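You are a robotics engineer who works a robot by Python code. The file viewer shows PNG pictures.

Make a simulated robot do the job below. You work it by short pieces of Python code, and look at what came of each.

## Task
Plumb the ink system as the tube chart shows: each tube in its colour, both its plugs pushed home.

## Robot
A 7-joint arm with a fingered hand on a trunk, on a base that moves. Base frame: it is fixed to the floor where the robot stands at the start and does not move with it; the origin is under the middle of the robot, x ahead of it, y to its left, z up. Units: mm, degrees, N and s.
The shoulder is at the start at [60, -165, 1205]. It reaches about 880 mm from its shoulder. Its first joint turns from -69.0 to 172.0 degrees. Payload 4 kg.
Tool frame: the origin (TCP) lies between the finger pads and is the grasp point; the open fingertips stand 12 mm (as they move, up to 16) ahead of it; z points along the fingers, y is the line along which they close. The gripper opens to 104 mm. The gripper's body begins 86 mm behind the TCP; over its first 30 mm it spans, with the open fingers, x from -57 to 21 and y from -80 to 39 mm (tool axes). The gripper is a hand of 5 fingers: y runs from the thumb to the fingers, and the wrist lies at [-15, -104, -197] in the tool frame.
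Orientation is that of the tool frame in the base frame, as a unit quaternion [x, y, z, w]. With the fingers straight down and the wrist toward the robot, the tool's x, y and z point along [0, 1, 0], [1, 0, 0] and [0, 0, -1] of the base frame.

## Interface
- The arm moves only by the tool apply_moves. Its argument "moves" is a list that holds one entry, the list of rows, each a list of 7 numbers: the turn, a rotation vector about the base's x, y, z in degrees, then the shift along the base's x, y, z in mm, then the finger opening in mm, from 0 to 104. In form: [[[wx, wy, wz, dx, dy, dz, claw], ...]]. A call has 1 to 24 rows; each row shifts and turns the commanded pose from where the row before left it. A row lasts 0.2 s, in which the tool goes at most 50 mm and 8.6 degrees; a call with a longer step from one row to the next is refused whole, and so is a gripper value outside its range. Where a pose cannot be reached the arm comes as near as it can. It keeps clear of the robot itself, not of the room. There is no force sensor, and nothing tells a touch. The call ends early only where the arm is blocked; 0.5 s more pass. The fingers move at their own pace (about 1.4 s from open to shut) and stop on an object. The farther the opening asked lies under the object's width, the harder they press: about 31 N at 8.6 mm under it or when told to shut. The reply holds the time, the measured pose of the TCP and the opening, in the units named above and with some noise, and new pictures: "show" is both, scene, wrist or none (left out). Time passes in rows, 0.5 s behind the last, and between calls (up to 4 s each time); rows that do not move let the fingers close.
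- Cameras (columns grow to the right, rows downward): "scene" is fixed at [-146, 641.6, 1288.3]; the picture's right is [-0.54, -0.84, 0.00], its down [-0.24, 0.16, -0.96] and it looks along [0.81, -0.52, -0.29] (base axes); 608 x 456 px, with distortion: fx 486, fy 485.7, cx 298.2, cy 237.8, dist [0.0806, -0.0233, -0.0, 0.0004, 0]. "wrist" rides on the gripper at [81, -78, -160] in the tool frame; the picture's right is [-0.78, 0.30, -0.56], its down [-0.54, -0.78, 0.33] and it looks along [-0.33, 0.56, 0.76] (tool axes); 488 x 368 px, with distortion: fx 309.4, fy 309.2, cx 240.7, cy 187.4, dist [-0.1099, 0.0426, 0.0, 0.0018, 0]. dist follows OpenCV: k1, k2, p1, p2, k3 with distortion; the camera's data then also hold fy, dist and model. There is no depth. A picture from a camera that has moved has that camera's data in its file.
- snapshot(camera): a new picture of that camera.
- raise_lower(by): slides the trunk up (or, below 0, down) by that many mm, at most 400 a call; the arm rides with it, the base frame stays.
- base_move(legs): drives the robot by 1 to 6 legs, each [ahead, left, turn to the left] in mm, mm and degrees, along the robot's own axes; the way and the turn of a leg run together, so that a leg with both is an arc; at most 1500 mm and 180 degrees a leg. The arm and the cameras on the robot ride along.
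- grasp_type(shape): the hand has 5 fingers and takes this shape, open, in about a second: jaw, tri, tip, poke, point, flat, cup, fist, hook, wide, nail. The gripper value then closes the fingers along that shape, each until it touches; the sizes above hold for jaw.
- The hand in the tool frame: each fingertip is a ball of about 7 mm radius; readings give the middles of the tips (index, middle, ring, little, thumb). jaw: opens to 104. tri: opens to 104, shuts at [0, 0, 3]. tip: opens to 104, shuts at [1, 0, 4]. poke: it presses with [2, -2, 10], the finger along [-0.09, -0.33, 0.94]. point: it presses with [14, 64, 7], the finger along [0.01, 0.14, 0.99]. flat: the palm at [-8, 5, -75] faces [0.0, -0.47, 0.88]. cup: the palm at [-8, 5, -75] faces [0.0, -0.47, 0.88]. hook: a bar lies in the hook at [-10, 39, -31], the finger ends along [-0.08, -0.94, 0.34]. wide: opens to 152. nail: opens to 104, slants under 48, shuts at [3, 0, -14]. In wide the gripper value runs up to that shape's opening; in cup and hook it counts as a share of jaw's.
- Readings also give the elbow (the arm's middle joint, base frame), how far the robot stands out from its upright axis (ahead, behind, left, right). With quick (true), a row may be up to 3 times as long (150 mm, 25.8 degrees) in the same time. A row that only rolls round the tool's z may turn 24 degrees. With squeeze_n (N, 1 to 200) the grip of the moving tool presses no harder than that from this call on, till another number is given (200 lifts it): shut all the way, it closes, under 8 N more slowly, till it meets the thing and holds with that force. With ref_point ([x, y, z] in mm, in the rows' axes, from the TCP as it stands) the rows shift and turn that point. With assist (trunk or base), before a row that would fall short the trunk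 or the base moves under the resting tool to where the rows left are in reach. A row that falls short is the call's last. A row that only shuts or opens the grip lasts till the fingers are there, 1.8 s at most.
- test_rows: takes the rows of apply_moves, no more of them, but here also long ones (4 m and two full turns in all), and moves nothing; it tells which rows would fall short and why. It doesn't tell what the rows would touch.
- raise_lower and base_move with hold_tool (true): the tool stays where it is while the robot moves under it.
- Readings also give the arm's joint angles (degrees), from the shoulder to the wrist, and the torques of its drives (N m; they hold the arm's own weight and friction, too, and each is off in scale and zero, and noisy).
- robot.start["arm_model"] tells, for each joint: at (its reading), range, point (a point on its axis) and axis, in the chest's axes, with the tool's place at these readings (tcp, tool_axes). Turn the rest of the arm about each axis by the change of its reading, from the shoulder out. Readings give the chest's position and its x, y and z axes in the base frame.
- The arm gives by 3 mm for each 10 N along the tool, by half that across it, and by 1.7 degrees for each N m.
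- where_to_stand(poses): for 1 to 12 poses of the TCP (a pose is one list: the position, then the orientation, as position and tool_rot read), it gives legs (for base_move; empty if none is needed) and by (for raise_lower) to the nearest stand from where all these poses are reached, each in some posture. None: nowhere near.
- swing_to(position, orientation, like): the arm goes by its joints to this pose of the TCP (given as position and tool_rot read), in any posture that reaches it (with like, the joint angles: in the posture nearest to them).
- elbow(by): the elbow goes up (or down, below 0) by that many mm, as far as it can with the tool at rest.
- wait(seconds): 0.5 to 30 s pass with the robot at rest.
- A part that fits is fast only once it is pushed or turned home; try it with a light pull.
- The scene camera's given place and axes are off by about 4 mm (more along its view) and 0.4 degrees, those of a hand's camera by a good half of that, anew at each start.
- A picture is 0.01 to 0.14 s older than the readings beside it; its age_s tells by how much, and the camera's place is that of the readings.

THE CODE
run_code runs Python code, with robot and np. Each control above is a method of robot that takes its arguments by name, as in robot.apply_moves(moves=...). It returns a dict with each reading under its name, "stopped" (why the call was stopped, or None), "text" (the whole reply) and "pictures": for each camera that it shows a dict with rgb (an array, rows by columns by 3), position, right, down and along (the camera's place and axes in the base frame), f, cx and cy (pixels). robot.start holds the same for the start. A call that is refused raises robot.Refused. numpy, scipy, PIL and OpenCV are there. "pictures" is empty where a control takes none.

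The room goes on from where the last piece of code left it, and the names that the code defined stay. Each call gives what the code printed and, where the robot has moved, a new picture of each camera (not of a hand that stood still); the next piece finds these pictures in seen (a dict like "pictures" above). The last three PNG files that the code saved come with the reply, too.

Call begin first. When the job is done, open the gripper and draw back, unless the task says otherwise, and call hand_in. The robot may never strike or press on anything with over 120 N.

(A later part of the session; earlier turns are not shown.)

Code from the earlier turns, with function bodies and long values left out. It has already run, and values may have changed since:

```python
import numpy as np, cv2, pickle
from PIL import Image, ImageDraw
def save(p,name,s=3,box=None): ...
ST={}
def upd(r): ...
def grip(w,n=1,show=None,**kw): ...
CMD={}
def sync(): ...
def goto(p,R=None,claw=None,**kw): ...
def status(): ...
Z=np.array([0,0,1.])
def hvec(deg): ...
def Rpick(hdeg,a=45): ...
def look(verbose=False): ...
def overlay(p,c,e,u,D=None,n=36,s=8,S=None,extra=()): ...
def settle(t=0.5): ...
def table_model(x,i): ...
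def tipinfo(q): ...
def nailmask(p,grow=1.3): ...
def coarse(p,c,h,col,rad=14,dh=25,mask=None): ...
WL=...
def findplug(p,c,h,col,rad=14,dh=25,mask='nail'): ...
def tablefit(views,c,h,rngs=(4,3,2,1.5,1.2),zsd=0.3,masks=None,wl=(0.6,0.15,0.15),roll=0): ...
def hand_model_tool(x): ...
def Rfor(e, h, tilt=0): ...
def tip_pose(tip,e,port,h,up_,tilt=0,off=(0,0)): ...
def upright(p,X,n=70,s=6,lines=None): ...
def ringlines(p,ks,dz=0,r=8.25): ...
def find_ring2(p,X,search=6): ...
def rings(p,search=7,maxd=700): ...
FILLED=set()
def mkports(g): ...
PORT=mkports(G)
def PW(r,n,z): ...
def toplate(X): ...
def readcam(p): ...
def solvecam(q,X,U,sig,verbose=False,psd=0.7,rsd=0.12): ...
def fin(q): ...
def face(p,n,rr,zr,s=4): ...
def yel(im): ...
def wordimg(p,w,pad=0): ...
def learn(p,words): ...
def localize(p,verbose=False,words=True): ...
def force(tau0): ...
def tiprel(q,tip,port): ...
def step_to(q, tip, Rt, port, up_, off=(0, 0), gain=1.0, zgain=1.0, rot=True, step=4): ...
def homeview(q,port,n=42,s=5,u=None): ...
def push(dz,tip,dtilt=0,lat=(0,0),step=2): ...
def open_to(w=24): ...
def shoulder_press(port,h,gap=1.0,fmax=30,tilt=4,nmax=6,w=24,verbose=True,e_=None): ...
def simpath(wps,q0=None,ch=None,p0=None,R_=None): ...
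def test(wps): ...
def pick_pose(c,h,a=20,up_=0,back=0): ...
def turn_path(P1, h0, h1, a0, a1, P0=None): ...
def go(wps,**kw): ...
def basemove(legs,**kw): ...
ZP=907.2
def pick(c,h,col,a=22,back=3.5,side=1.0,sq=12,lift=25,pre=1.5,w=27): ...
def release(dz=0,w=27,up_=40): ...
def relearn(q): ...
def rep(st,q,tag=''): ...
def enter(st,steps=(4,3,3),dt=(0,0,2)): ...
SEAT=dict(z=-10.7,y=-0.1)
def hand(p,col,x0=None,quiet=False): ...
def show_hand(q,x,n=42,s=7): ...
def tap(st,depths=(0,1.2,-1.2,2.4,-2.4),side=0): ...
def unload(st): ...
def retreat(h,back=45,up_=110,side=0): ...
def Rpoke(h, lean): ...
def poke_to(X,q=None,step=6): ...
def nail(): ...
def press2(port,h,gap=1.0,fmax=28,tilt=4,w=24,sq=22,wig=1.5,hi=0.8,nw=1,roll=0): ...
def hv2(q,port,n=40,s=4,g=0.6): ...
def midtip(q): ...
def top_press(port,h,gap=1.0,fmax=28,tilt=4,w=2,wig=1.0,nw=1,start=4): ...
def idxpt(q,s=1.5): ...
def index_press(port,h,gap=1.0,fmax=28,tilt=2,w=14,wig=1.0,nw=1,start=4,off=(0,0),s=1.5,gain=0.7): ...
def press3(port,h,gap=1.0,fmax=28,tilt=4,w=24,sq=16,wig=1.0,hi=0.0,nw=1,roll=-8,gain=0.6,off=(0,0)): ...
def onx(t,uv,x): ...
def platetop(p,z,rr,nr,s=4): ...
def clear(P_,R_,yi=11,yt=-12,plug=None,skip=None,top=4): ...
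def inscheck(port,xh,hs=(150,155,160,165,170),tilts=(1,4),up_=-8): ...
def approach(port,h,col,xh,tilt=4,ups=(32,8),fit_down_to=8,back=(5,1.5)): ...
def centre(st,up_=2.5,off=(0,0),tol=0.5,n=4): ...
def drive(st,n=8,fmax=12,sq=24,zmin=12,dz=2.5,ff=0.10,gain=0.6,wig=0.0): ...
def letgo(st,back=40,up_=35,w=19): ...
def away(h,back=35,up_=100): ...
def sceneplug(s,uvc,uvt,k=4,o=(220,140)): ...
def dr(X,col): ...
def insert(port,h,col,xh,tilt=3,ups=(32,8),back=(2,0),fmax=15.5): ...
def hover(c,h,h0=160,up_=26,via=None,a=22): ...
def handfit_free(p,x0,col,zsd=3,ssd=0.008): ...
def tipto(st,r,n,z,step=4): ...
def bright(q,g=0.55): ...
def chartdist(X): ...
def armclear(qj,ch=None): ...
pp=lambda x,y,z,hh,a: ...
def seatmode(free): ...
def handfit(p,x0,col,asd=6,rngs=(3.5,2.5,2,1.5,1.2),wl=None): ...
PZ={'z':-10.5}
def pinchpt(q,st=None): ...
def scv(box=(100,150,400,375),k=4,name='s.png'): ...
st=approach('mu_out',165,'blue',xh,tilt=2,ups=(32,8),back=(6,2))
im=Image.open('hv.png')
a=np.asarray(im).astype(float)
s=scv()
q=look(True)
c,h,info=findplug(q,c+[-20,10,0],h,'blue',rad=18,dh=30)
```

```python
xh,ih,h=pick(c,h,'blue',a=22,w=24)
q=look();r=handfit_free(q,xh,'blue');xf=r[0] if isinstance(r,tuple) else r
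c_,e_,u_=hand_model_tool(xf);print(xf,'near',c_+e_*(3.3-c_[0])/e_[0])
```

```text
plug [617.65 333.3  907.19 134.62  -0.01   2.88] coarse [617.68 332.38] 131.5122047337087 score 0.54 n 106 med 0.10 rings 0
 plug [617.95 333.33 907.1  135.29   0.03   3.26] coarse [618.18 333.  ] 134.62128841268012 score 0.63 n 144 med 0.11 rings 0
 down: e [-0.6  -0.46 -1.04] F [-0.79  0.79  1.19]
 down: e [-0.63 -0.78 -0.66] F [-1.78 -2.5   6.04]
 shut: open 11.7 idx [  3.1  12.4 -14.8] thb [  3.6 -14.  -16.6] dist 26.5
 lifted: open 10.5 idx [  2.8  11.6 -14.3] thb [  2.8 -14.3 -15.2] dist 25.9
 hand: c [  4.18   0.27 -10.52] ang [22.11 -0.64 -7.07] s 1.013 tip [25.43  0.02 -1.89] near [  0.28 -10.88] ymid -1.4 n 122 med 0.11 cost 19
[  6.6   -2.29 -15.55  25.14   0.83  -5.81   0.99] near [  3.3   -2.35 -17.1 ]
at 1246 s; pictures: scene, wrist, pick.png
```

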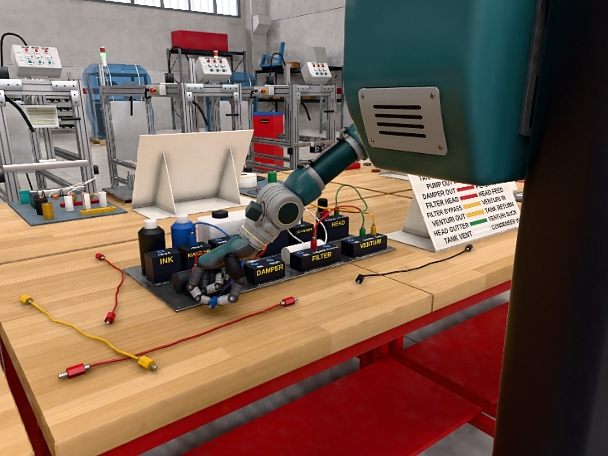

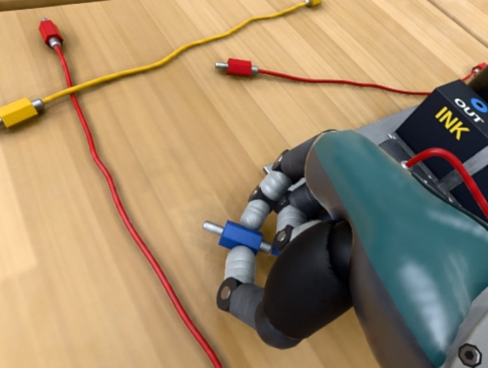

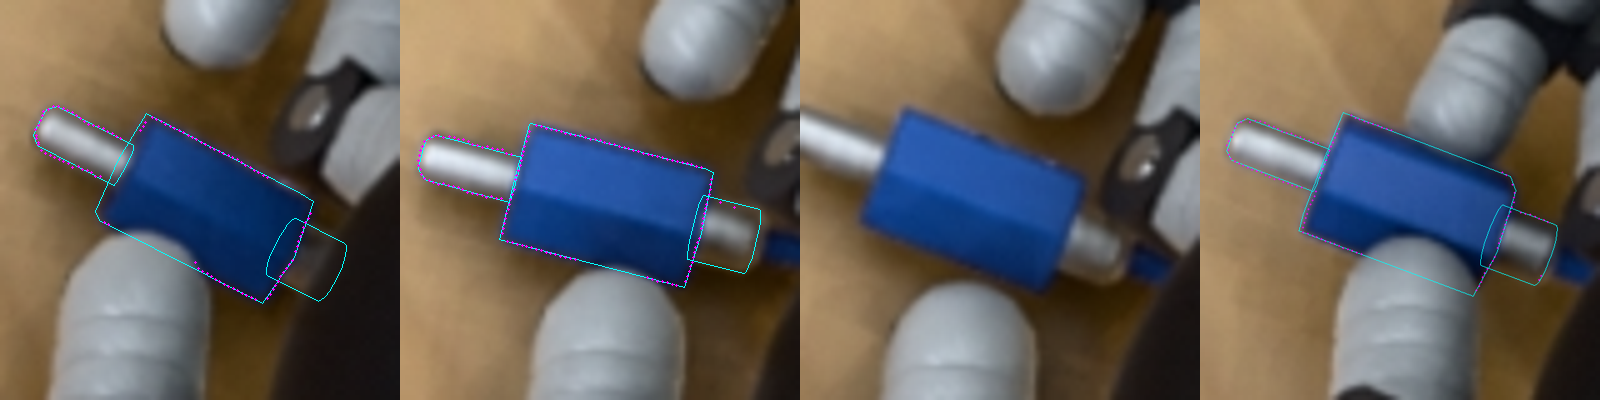

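```python
seatmode(True)
grip(0,3,squeeze_n=18)
goto(CMD['p']+Z*40,step=12);q=look();print(tipinfo(q))
xh,ih=hand(q,'blue',xf);ih['ims'][0].save('f.png')
inscheck('t_mu',xh,hs=(160,165,170,175,180,185),tilts=(0,4))
xn=np.array(xh);xn[2]+=5;xn[0]-=1.8
print();inscheck('t_mu',xn,hs=(160,165,170,175),tilts=(2,))
```

```text
open 9.9 idx [  2.8  11.6 -14.3] thb [  3.2 -13.1 -14.8] dist 24.7
 hand: c [  5.16  -0.78 -12.45] ang [23.57  0.05 -8.17] s 1.001 tip [25.94 -0.76 -3.39] near [ -0.78 -13.27] ymid -0.8 n 123 med 0.12 cost 25
160 0 cam [164. -43. 969.] [(0.7, 'itip', 'tank'), (2.4, 'iDIP', 'tank'), (3.0, 'mPIP', 'tank'), (5.0, 'ptop', 'tank')]
160 4 cam [165. -42. 980.] [(-0.9, 'itip', 'tank'), (0.2, 'mPIP', 'tank'), (0.7, 'iDIP', 'tank'), (2.9, 'ptop', 'tank')]
165 0 cam [180. -43. 969.] [(1.7, 'itip', 'tank'), (4.6, 'iDIP', 'tank'), (5.0, 'ptop', 'tank'), (5.4, 'mPIP', 'tank')]
165 4 cam [180. -41. 980.] [(0.0, 'itip', 'tank'), (2.5, 'mPIP', 'tank'), (2.8, 'iDIP', 'tank'), (2.8, 'ptop', 'tank')]
170 0 cam [195. -41. 969.] [(2.7, 'itip', 'tank'), (3.3, 'tIP', 't_draw'), (5.0, 'ptop', 'tank'), (5.9, 'tmid', 't_draw')]
170 4 cam [196. -39. 980.] [(1.0, 'itip', 'tank'), (1.2, 'tIP', 't_draw'), (2.8, 'ptop', 'tank'), (4.5, 'tmid', 't_draw')]
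175 0 cam [211. -37. 969.] [(0.1, 'tIP', 't_draw'), (3.7, 'itip', 'tank'), (4.1, 'tmid', 't_draw'), (5.0, 'ptop', 'tank')]
175 4 cam [211. -36. 980.] [(-2.0, 'tIP', 't_draw'), (1.9, 'itip', 'tank'), (2.7, 'ptop', 'tank'), (3.0, 'tmid', 't_draw')]
180 0 cam [226. -33. 969.] [(-3.2, 'tIP', 't_draw'), (2.6, 'tmid', 't_draw'), (4.7, 'itip', 'tank'), (5.0, 'ptop', 'tank')]
180 4 cam [226. -31. 980.] [(-5.2, 'tIP', 't_draw'), (1.7, 'tmid', 't_draw'), (2.7, 'ptop', 'tank'), (2.9, 'itip', 'tank')]
185 0 cam [240. -27. 969.] [(-6.4, 'tIP', 't_draw'), (1.3, 'tmid', 't_draw'), (5.0, 'ptop', 'tank'), (5.7, 'itip', 'tank')]
185 4 cam [240. -25. 980.] [(-8.2, 'tIP', 't_draw'), (0.8, 'tmid', 't_draw'), (2.7, 'ptop', 'tank'), (4.0, 'itip', 'tank')]

160 2 cam [162. -47. 975.] [(3.9, 'ptop', 'tank'), (4.7, 'itip', 'tank'), (6.3, 'iDIP', 'tank'), (6.4, 'mPIP', 'tank')]
165 2 cam [178. -47. 975.] [(3.9, 'ptop', 'tank'), (5.8, 'itip', 'tank'), (7.2, 'fer', 'tank'), (8.7, 'iDIP', 'tank')]
170 2 cam [194. -45. 975.] [(3.9, 'ptop', 'tank'), (6.9, 'itip', 'tank'), (7.1, 'fer', 'tank'), (7.5, 'tIP', 't_draw')]
175 2 cam [210. -42. 975.] [(3.9, 'ptop', 'tank'), (4.3, 'tIP', 't_draw'), (7.1, 'fer', 'tank'), (7.1, 'tmid', 't_draw')]
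at 1248 s; pictures: scene, wrist, f.png
```

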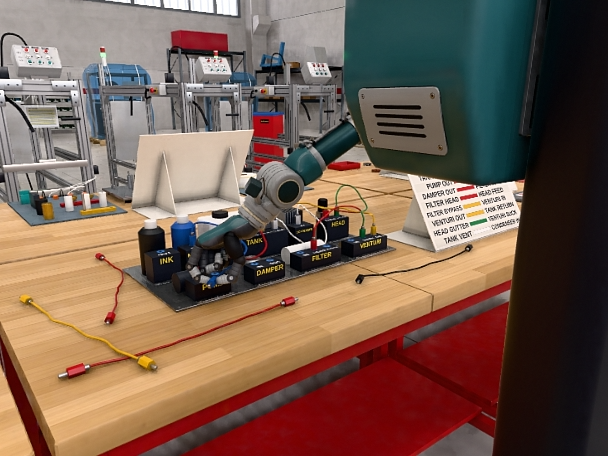

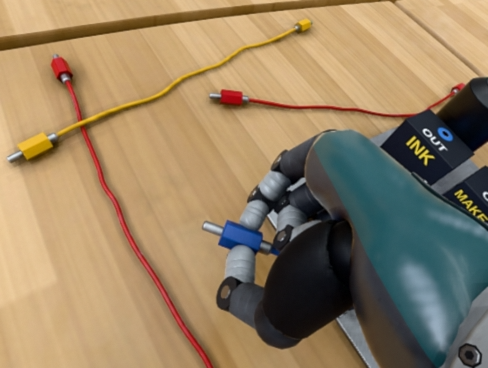

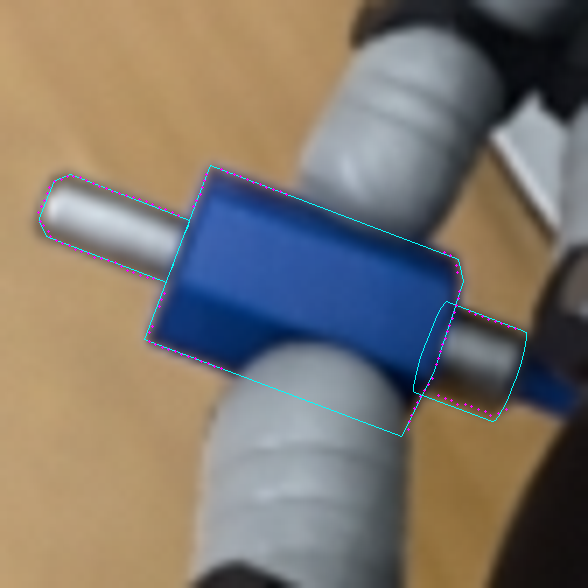

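```python
hI=167;port='t_mu'
Pa=PORT[port]+hvec(hI)*60;Pa[2]=1055
wps=[(np.r_[CMD['p'][:2]+[15,-10],1030],Rpick(150,25)),(np.array([690,250,1065.]),Rpick(hI,0)),(Pa,Rfor(ih['e'],hI,8))]
print(simpath(wps))
go(wps,step=25,astep=6);settle(0.5);status()
q=look(True);print(tipinfo(q));xh,ih=hand(q,'blue',xh);ih['ims'][0].save('f.png');save(q,'w.png',2);s=scv()
```

```text
(True, array([  74.,   36., -102.,   97.,    0.,  -34.,   18.]), 21, 'elbow z', 1281)
pos [809.9, 182.8, 1054.0] err [-0.58 -2.51 -1.  ] [-0.   -0.02 -0.32] q [73.6, 36.6, -100.1, 98.4, 2.0, -35.1, 15.1] open 10.0 base [151.1, 207.6, -0.6] chest [156.6, 204.9, 1357.2]
rings ['ink_out', 't_ink', 't_mu'] words {'TANK': 3, 'MAKEUP': 3, 'INK': 2} corr [-0.17 -0.43  1.22  0.01 -0.   -0.01] res 0.17 sd [0.25 0.14 0.12]
open 10.0 idx [  2.8  11.6 -14.3] thb [  3.6 -13.2 -14.3] dist 24.8
 hand: c [  6.24  -0.7  -12.55] ang [18.64  0.61 -6.82] s 1.000 tip [27.69 -0.46 -5.32] near [ -0.74 -13.55] ymid -0.8 n 111 med 0.08 cost 20
at 1253 s; pictures: scene, wrist, f.png, w.png, s.png
```

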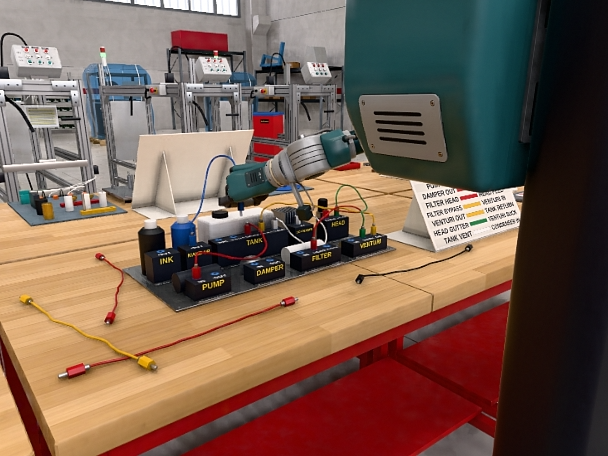

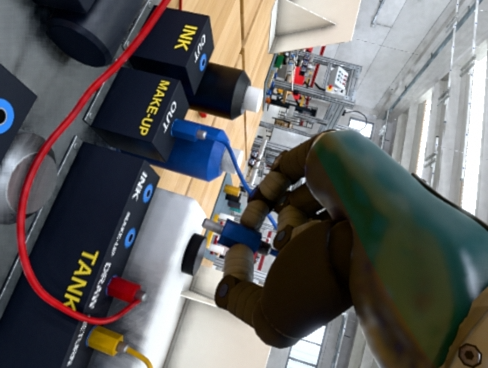

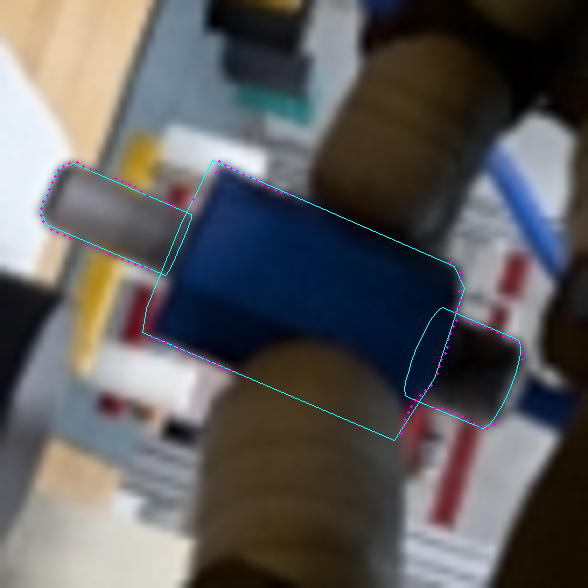

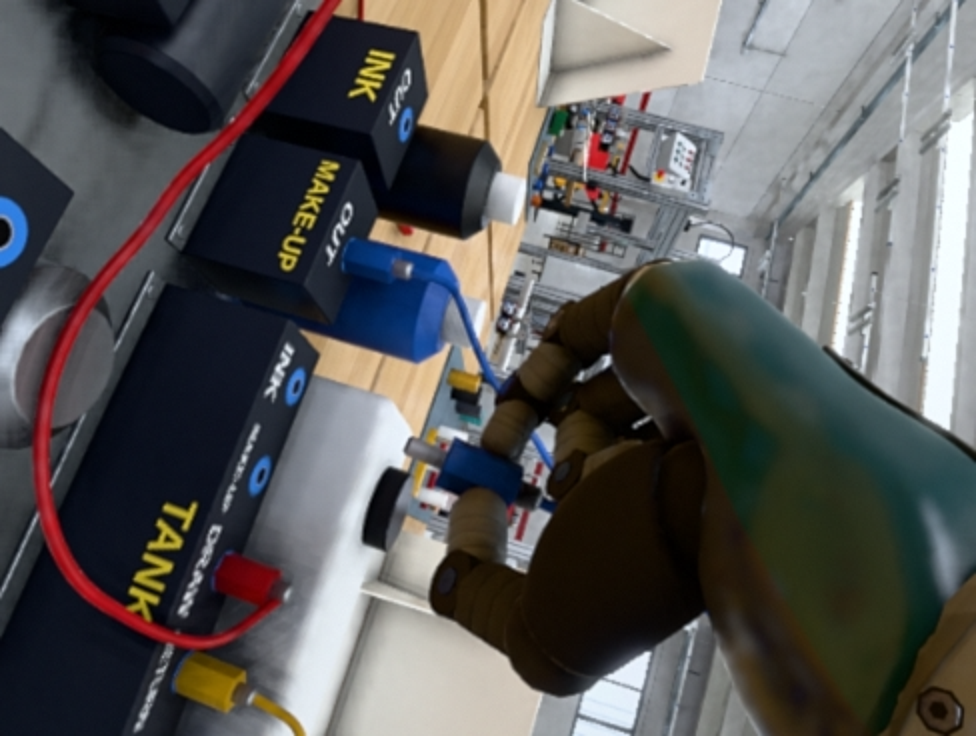

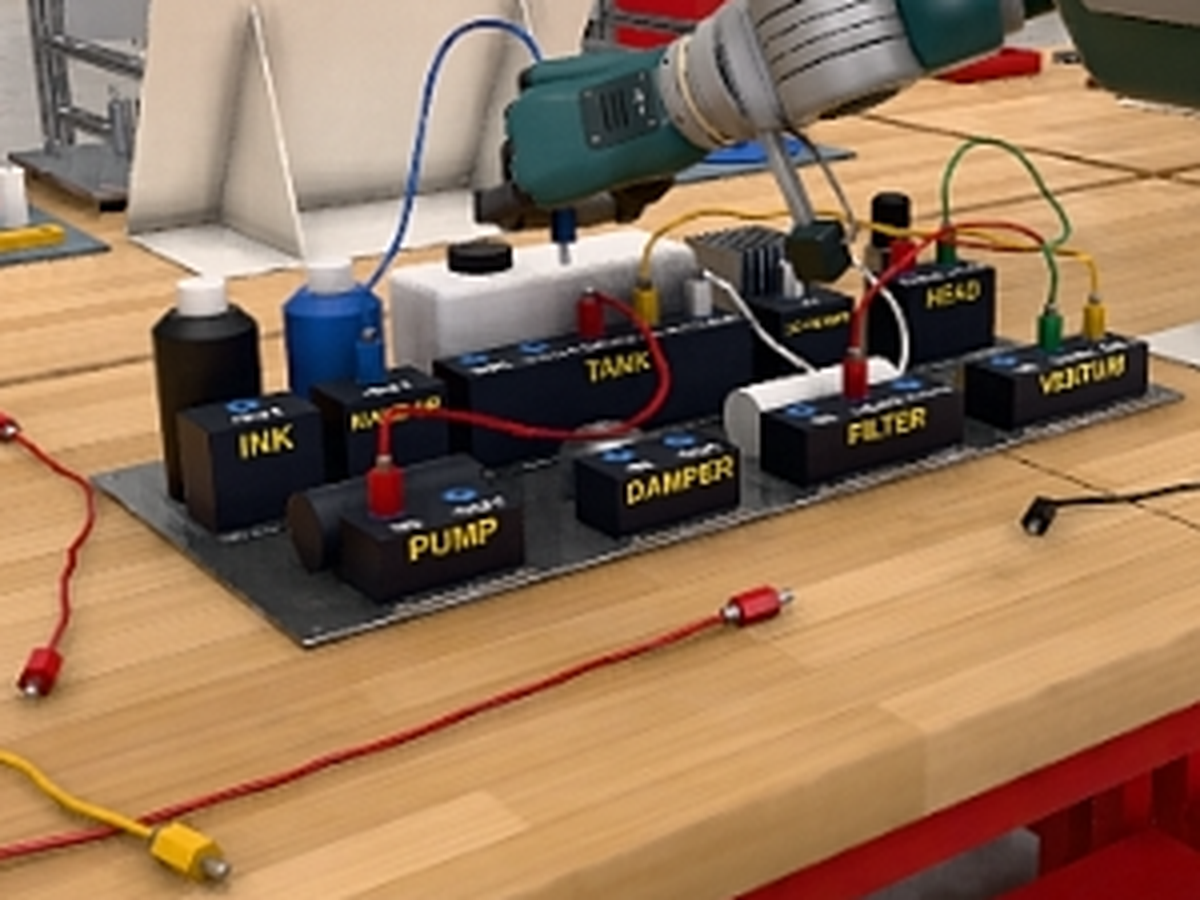

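```python
PZ['z']=-13.5
st=approach('t_mu',167,'blue',xh,tilt=1,ups=(32,8),back=(7,3))
ok=tap(st,depths=(0,-1.2,1.2,-2.4,2.4));print(ok)
```

```text
hand: c [  5.77  -0.55 -12.33] ang [ 18.14   0.35 -18.67] s 0.990 tip [27.08 -0.42 -5.35] near [ -0.57 -13.14] ymid -1.0 n 81 med 0.05 cost 7
 up 32 tip [-2.24 -5.12 31.18] lean r,n [0.4 1.6] nr 1 nw 6 corr [ 1.3  -0.71  0.42] cam [184.4  -45.48 998.38]
 hand: c [  4.89  -0.57 -12.64] ang [ 27.03   4.12 -29.08] s 0.993 tip [24.87  1.05 -2.45] near [ -0.69 -13.45] ymid -1.0 n 87 med 0.05 cost 8
 up 8 tip [ 0.76 -0.82 10.93] lean r,n [ 1.4 -8.9] nr 0 nw 6 corr [-0.2   0.03 -0.47] cam [188.06 -44.89 974.19]
 clear [(5.7, 'itip', 'tank'), (8.8, 'tIP', 't_draw'), (8.8, 'tmid', 't_draw'), (9.3, 'iDIP', 'tank')]
  centre tip [-0.44  0.1   2.81] F [-0. -0. -0.] nw 6 nr 0 cam z 966.1 dist 25.1
  tap 0.0 tip [-2.12  0.71  0.37] F [1.25 1.08 4.34] nw 6 nr 0 cam z 963.5 dist 23.3
  centre tip [-0.8  -1.84  1.61] F [-0. -0. -0.] nw 6 nr 0 cam z 965.4 dist 24.4
  centre tip [-0.19 -1.5   1.83] F [-0. -0. -0.] nw 6 nr 0 cam z 965.6 dist 24.4
  centre tip [-0.49 -0.61  2.03] F [-0. -0. -0.] nw 6 nr 0 cam z 965.8 dist 24.4
  centre tip [ 0.92 -0.88  2.18] F [-0. -0. -0.] nw 6 nr 0 cam z 966.0 dist 24.4
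  tap -1.2 tip [-0.22  0.19 -0.08] F [-2.04 -0.52  6.13] nw 6 nr 1 cam z 962.5 dist 23.8
  centre tip [-0.5   1.34  2.06] F [-0. -0. -0.] nw 6 nr 0 cam z 965.6 dist 23.9
  tap 1.2 tip [-1.03  1.83 -0.3 ] F [-3.17 -1.82  5.97] nw 6 nr 0 cam z 963.0 dist 24.2
  centre tip [-0.08 -1.43  2.76] F [-0. -0. -0.] nw 6 nr 0 cam z 966.3 dist 23.7
  centre tip [ 0.36 -1.67  2.02] F [-0. -0. -0.] nw 6 nr 0 cam z 965.6 dist 23.7
  centre tip [ 0.41 -2.17  2.14] F [-0. -0. -0.] nw 6 nr 0 cam z 965.7 dist 25.3
  tap -2.4 tip [-0.84 -2.8  -0.85] F [-1.41 -1.56  6.89] nw 6 nr 0 cam z 962.5 dist 23.0
  centre tip [-0.19  2.15  2.72] F [-0. -0. -0.] nw 6 nr 0 cam z 966.4 dist 23.2
  tap 2.4 tip [-0.17  1.84 -3.31] F [-1.18 -0.33  3.  ] nw 6 nr 0 cam z 960.3 dist 24.0
True
at 1282 s; pictures: scene, wrist, app.png, ent.png
```

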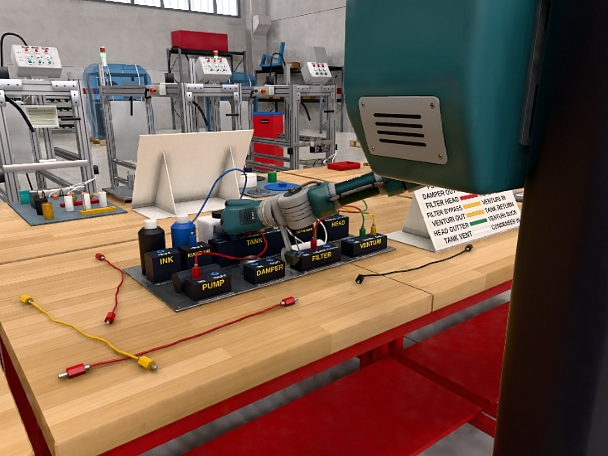

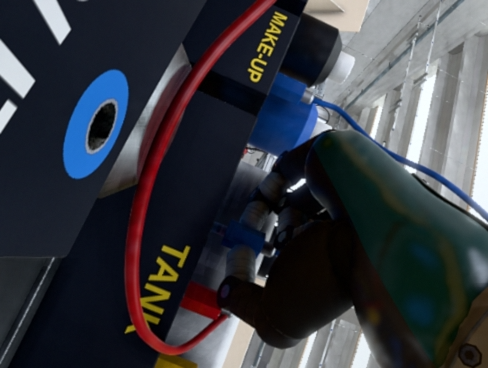

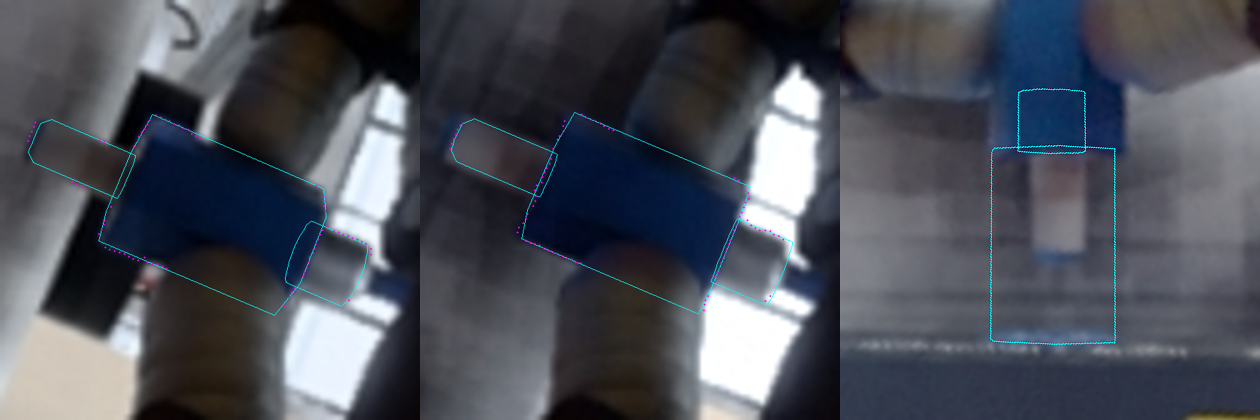

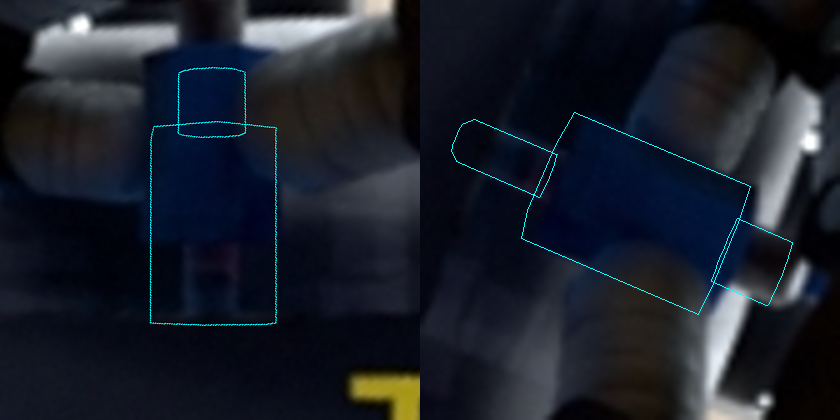

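```python
status();print(armclear(ST['joint angles']))
F=drive(st,n=12,fmax=15.5,zmin=9)
```

```text
pos [880.6, 168.9, 984.4] err [-0.54 -0.53  0.63] [ 0.27 -0.06 -0.48] q [55.5, 27.8, -85.4, 73.2, -34.5, -22.3, 26.3] open 9.3 base [151.1, 207.6, -0.6] chest [155.6, 205.8, 1355.8]
{'fore': 297, 'wrist': 348, 'hand': 355, 'elbow': array([ 467., -102., 1181.]), 'w': array([ 679.,  109., 1066.]), 'q': array([ 56.,  28., -85.,  73., -34., -22.,  26.])}
   start pinch [ 1.69 -1.92 20.02] F [-0.26 -0.48  2.49] nw 6 cam z 960.1 dist 21.5
   upright pinch [ 1.34 -0.61 20.06] F [-2.12 -2.39  1.85] nw 6 cam z 960.2 dist 21.5
   upright pinch [ 1.27 -0.6  20.08] F [-2.51 -3.09  1.71] nw 6 cam z 960.3 dist 22.1
   push pinch [-0.42  0.89 19.38] F [-1.22 -2.85  4.43] nw 6 cam z 958.8 dist 22.2
   push pinch [-0.21  0.7  17.53] F [ 0.09 -2.08  5.39] nw 6 cam z 956.6 dist 22.2
   push pinch [-0.16  0.59 16.85] F [ 0.86 -1.74  6.12] nw 6 cam z 956.0 dist 22.2
   push pinch [-0.25  0.59 16.24] F [ 4.64 -0.6   6.44] nw 6 cam z 955.1 dist 22.2
   push pinch [-0.14  0.02 14.9 ] F [ 5.86 -0.27  9.58] nw 6 cam z 953.6 dist 22.7
   push pinch [ 0.48 -0.03 10.67] F [8.81 0.58 7.28] nw 6 cam z 949.7 dist 22.8
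   push pinch [ 0.48 -0.01 10.62] F [ 6.41 -1.39 12.44] nw 6 cam z 948.8 dist 22.8
   push pinch [ 0.31  0.18 10.24] F [10.9  -0.88 12.58] nw 6 cam z 948.7 dist 22.8
   push pinch [ 0.16 -0.41  8.28] F [ 3.31 -4.06 14.83] nw 5 cam z 947.0 dist 24.1
at 1291 s; pictures: scene, wrist, drv.png
```

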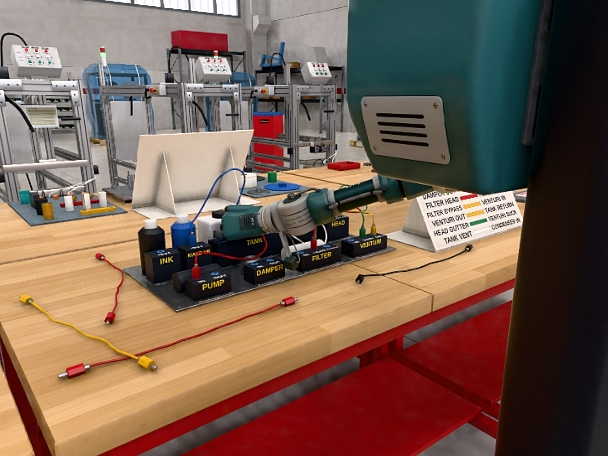

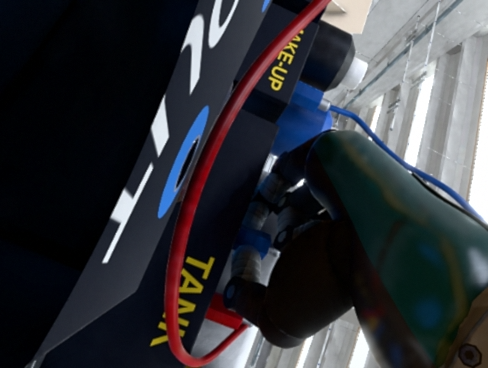

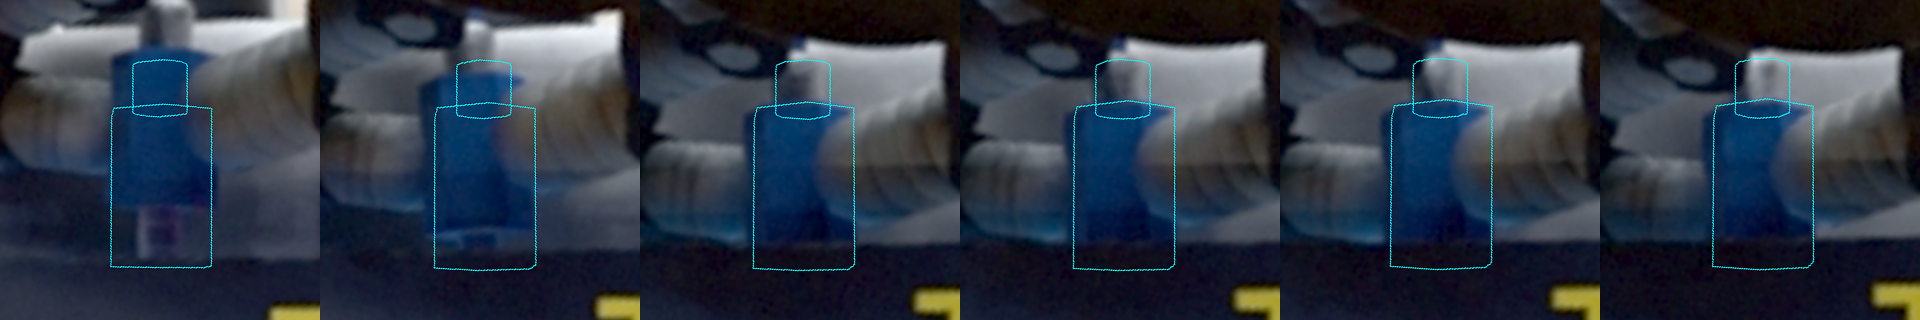

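```python
def gam(name='hv.png',g=0.75):
    a=np.asarray(Image.open(name)).astype(float);Image.fromarray((255*(a/255)**g).astype('u1')).save(name)
q=letgo(st,32,35,w=18);status();gam();s=scv()
```

```text
pos [842.7, 179.4, 1008.4] err [-2.76 -0.36  3.23] [ 0.22 -0.15 -0.22] q [57.6, 32.1, -89.4, 85.5, -27.7, -30.3, 21.3] open 18.6 base [151.1, 207.6, -0.6] chest [156.4, 205.4, 1355.6]
at 1297 s; pictures: scene, wrist, hv.png, s.png
```

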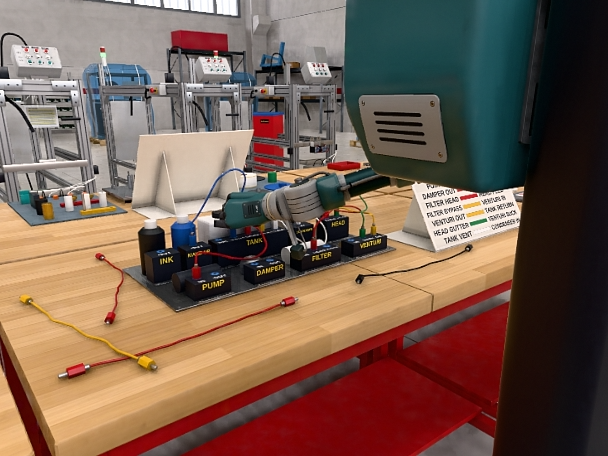

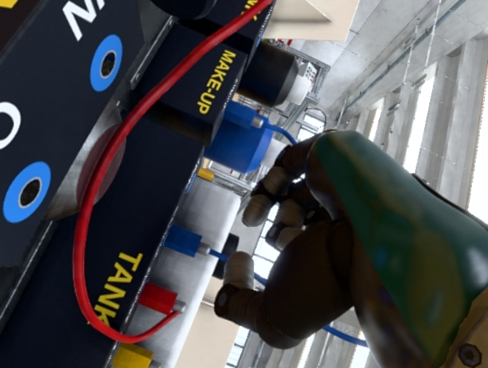

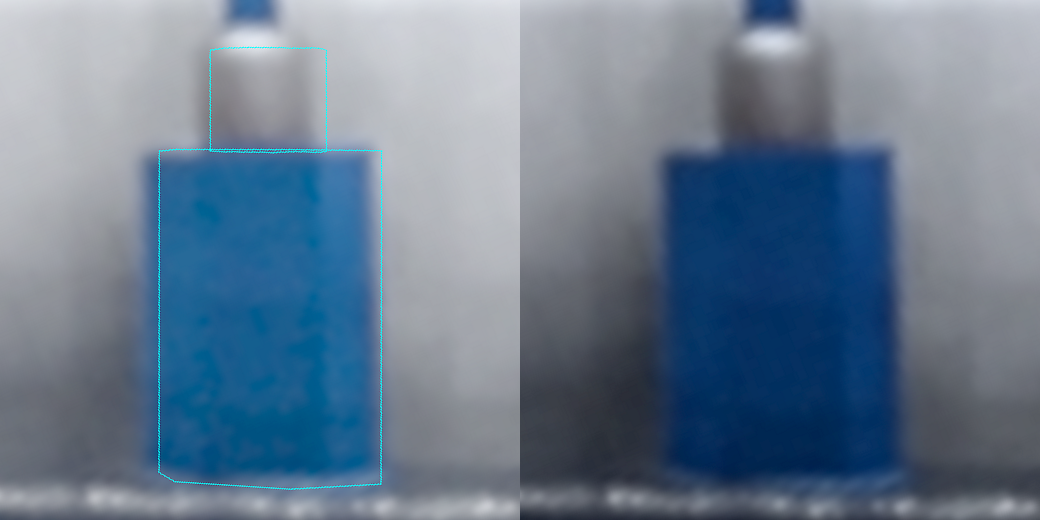

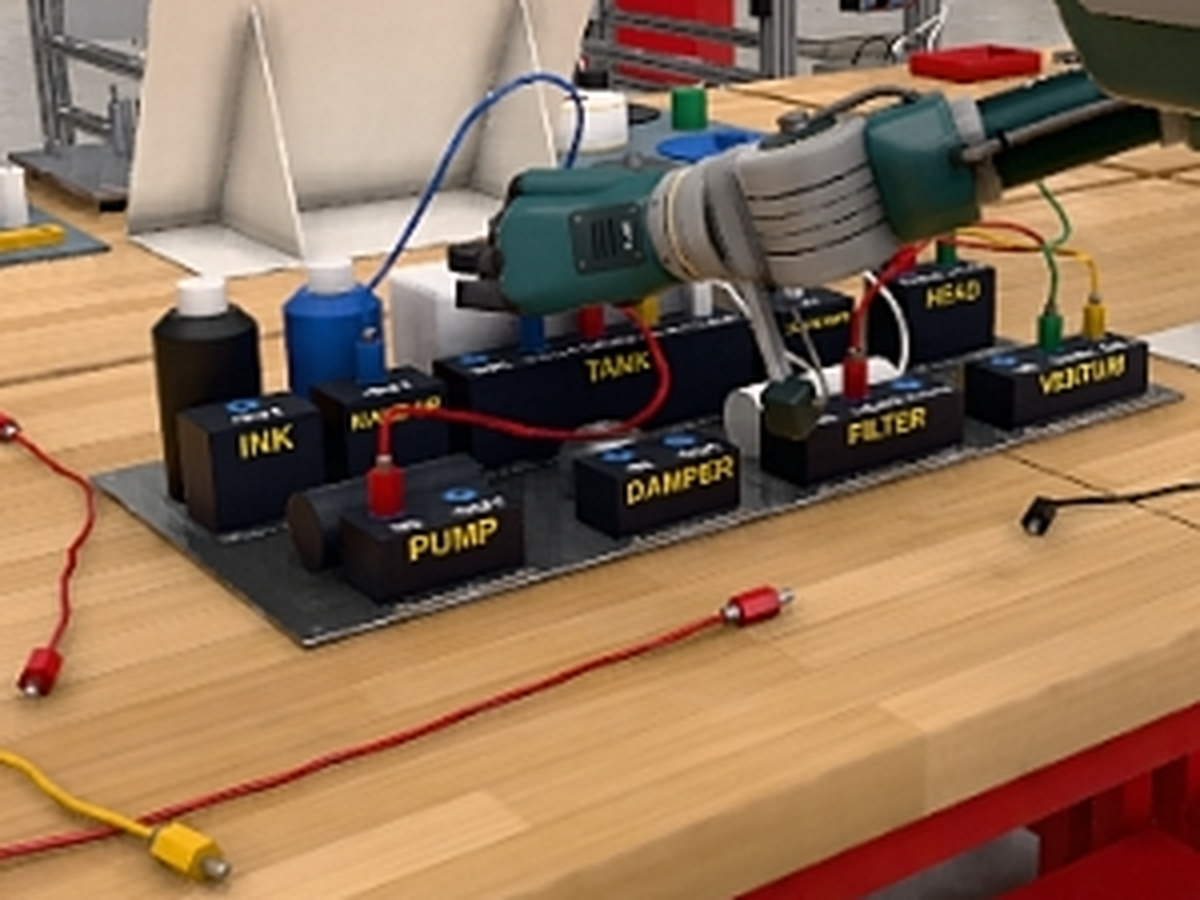

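```python
FILLED.add('t_mu');seatmode(False);PZ['z']=-10.5
away(167,45,90)
upd(robot.elbow(by=70));sync()
s=scv();c,h=sceneplug(s,(1037,514),(1033,522),o=(100,150));c=np.array([597,0,ZP]);h=115
q=hover(c,h,165,via=[690,130,1095]);c,h,info=findplug(q,c,h,'black',rad=18,dh=30);info['im'].save('f.png');s=scv()
```

```text
scene plug [598.49  13.09 907.2 ] 130.54622862791
(True, array([  79.,   66., -125.,  101.,  123.,   -8.,  -23.]), 3, 'elbow z', 1318)
rings ['d_out', 'f_in', 'f_byp', 'v_in'] words {'DAMPER': 4, 'COND': 3, 'FILTER': 3} corr [-0.42 -0.41  0.17  0.03  0.07 -0.07] res 0.15 sd [0.1  0.13 0.17]
pos [596.3, -1.3, 917.2] err [-0.78 -0.65 -1.41] [-0.07  0.16  0.24] q [78.4, 67.4, -123.0, 102.2, 113.6, -9.8, -13.6] open 28.2 base [151.1, 207.6, -0.6] chest [154.2, 203.4, 1352.0]
 plug [605.26   1.73 903.38 128.73   0.     4.33] coarse [603.97   0.16] 125 score 0.65 n 141 med 0.09 rings 4
at 1308 s; pictures: scene, wrist, w.png, f.png, s.png
```

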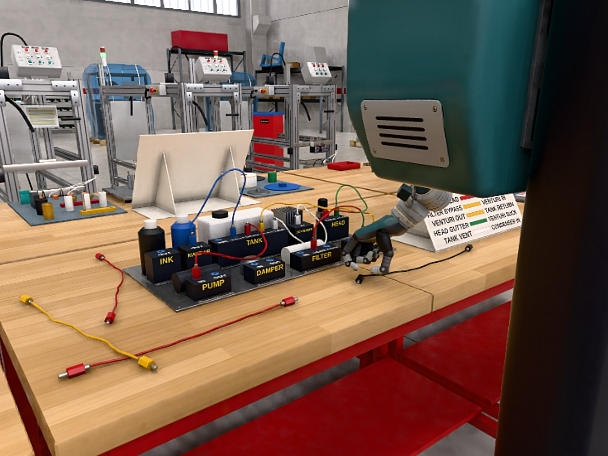

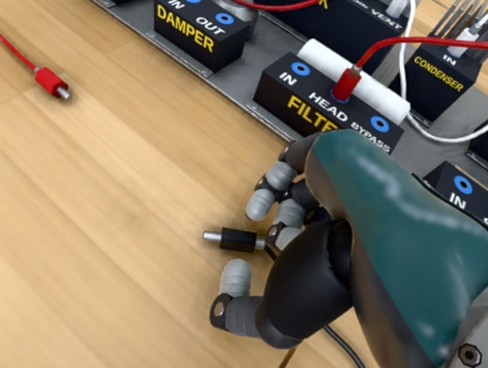

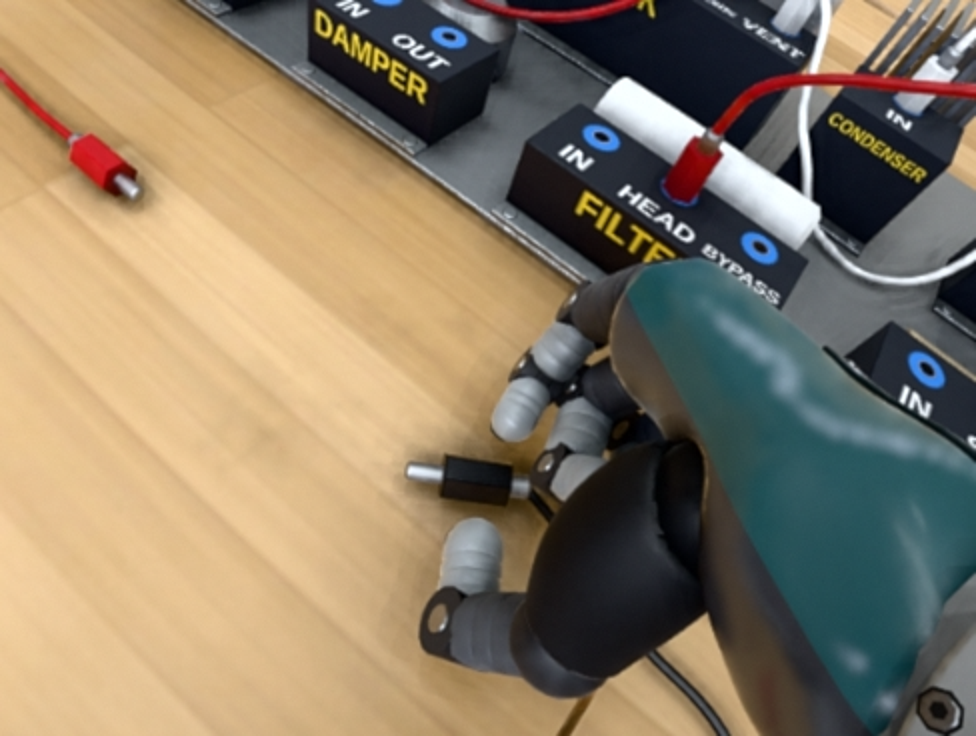

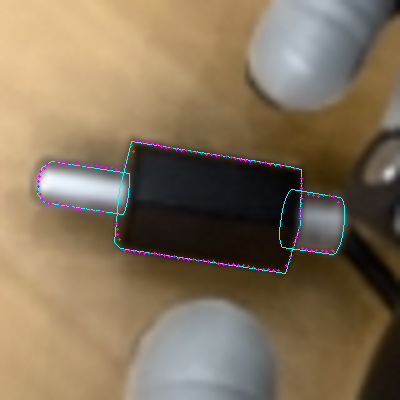

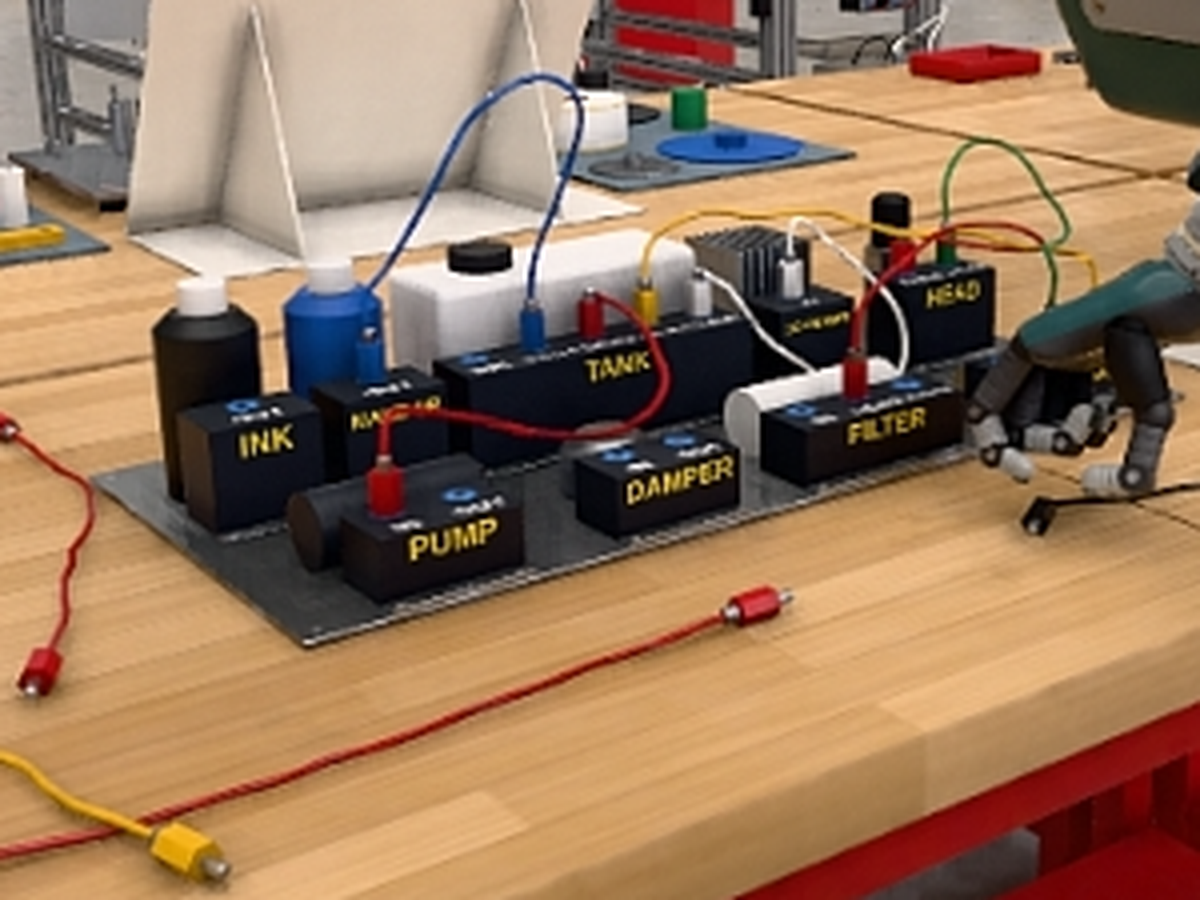

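```python
code='''
def findplug(p,c,h,col,rad=14,dh=25,mask='nail'):
    m=nailmask(p) if mask=='nail' else None
    c=np.array([c[0],c[1],ZP]);c1,h1,sc=coarse(p,c,h,col,rad,dh,m)
    x,info=tablefit([p],c1,h1,rngs=(2.5,2,1.5,1.2),masks=None if m is None else [m],wl=WL[col])
    C=np.array(p['position']);X=np.array(x[:3])
    if col=='black': X=C+(X-C)*(ZP-C[2])/(X[2]-C[2])
    print(' plug',x,'->',X[:2],'coarse',c1[:2],round(h1),'score %.2f'%sc,'n',info['n'],'med %.2f'%info['med'],'rings',p['nr'])
    info['im']=overlay(p,*table_model(x,0),n=40,s=5,S=info['S'][0]);info['score']=sc
    return np.array([X[0],X[1],ZP]),x[3],info
def both(q,xh,col,s0=0.99):
    out=[]
    for free in (False,True):
        seatmode(free)
        if free: SEAT['s0']=s0
        out.append(hand(q,col,xh))
    seatmode(False);return out
'''
open('lib44.py','w').write(code);exec(code)
c,h,info=findplug(q,c,h,'black',rad=8,dh=10)
xh,ih,h=pick(c,h,'black',a=22,pre=1.0)
o=both(look(),xh,'black',0.97)
```

```text
plug [605.26   1.73 903.38 128.72   0.     4.32] -> [603.57   1.3 ] coarse [603.71   0.3 ] 127 score 0.70 n 141 med 0.09 rings 4
 plug [605.23   1.72 903.46 128.71  -0.     4.47] -> [603.58   1.3 ] coarse [604.06  -0.08] 128 score 0.69 n 138 med 0.10 rings 4
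 plug [604.44   2.29 904.92 128.78   0.03   2.36] -> [603.66   1.61] coarse [603.58   1.3 ] 129 score 0.64 n 150 med 0.07 rings 4
 down: e [-1.58  1.01 -0.41] F [-0.6  -1.97  6.53]
 shut: open 13.3 idx [  3.8  13.1 -14.7] thb [  3.2 -12.8 -15.7] dist 25.9
 lifted: open 10.8 idx [  3.1  11.6 -14.5] thb [  3.2 -12.8 -15.7] dist 24.4
 hand: c [ 6.87 -0.27 -9.82] ang [14.66  0.46  3.67] s 0.993 tip [28.62 -0.09 -4.13] near [ -0.3  -10.75] ymid -0.6 n 104 med 0.07 cost 11
 hand: c [ 6.76 -0.23 -9.76] ang [16.37  1.21  4.03] s 0.998 tip [28.43  0.25 -3.39] near [ -0.3  -10.77] ymid -0.6 n 121 med 0.11 cost 18
 hand: c [  7.37  -0.76 -10.78] ang [13.95  0.09  3.34] s 0.984 tip [28.98 -0.72 -5.41] near [ -0.76 -11.79] ymid -0.6 n 104 med 0.09 cost 15
at 1315 s; pictures: scene, wrist, pick.png
```

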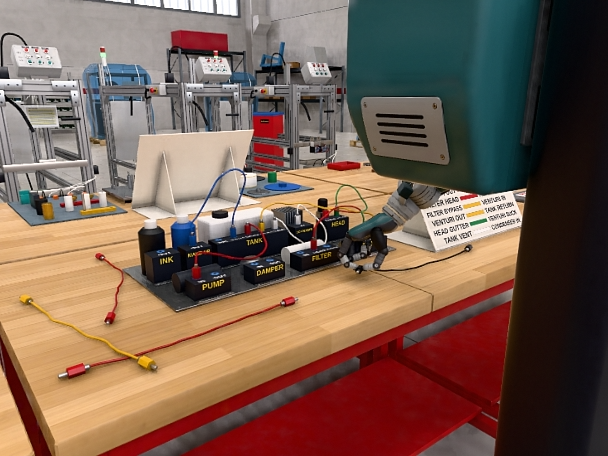

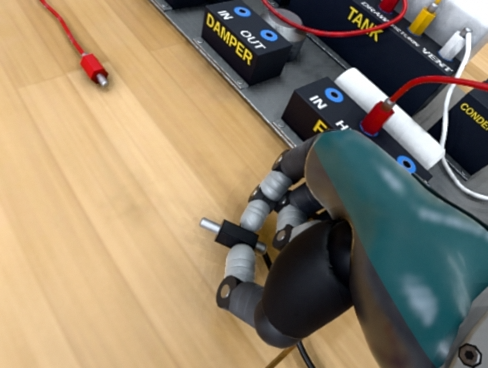

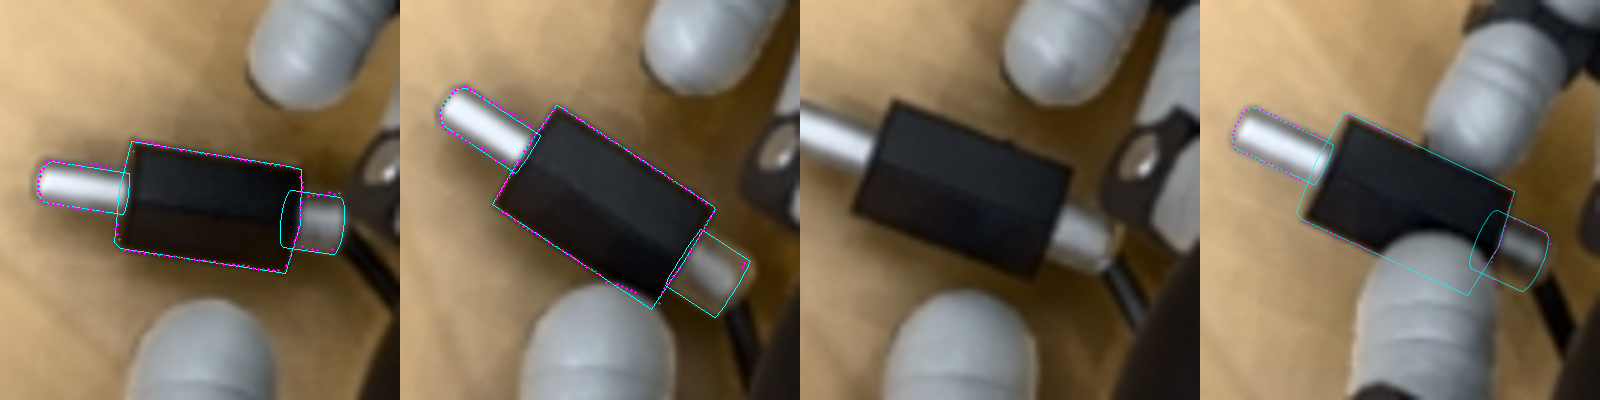

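```python
grip(0,2,squeeze_n=18)
wps=[(np.array([608,30,965.]),Rpick(120,25)),(np.array([612,230,970.]),Rpick(120,25)),(np.array([612,425,970.]),Rpick(125,25))]
print(simpath(wps));go(wps,step=25,astep=6);settle(0.5);status()
q=look(True);xh,ih=hand(q,'black',xh);save(q,'w.png',2);s=scv((150,150,450,375))
```

```text
(True, array([  70.,   12., -102.,   91.,   47.,  -35.,   70.]), 20, 'elbow z', 1233)
pos [609.8, 423.3, 971.1] err [-2.2 -1.7  1.1] [0.08 0.09 0.09] q [68.4, 13.2, -100.5, 91.8, 46.1, -36.0, 69.2] open 10.4 base [151.1, 207.6, -0.6] chest [155.4, 206.6, 1354.9]
rings [] words {'INK': 2} corr [-0.31  0.42 -0.74  0.02  0.07  0.03] res 0.04 sd [0.72 0.44 0.68]
 hand: c [ 6.51 -0.07 -9.39] ang [19.33  3.81  2.35] s 1.001 tip [27.86  1.44 -1.91] near [ -0.3  -10.52] ymid 0.2 n 117 med 0.15 cost 29
at 1321 s; pictures: scene, wrist, w.png, s.png
```

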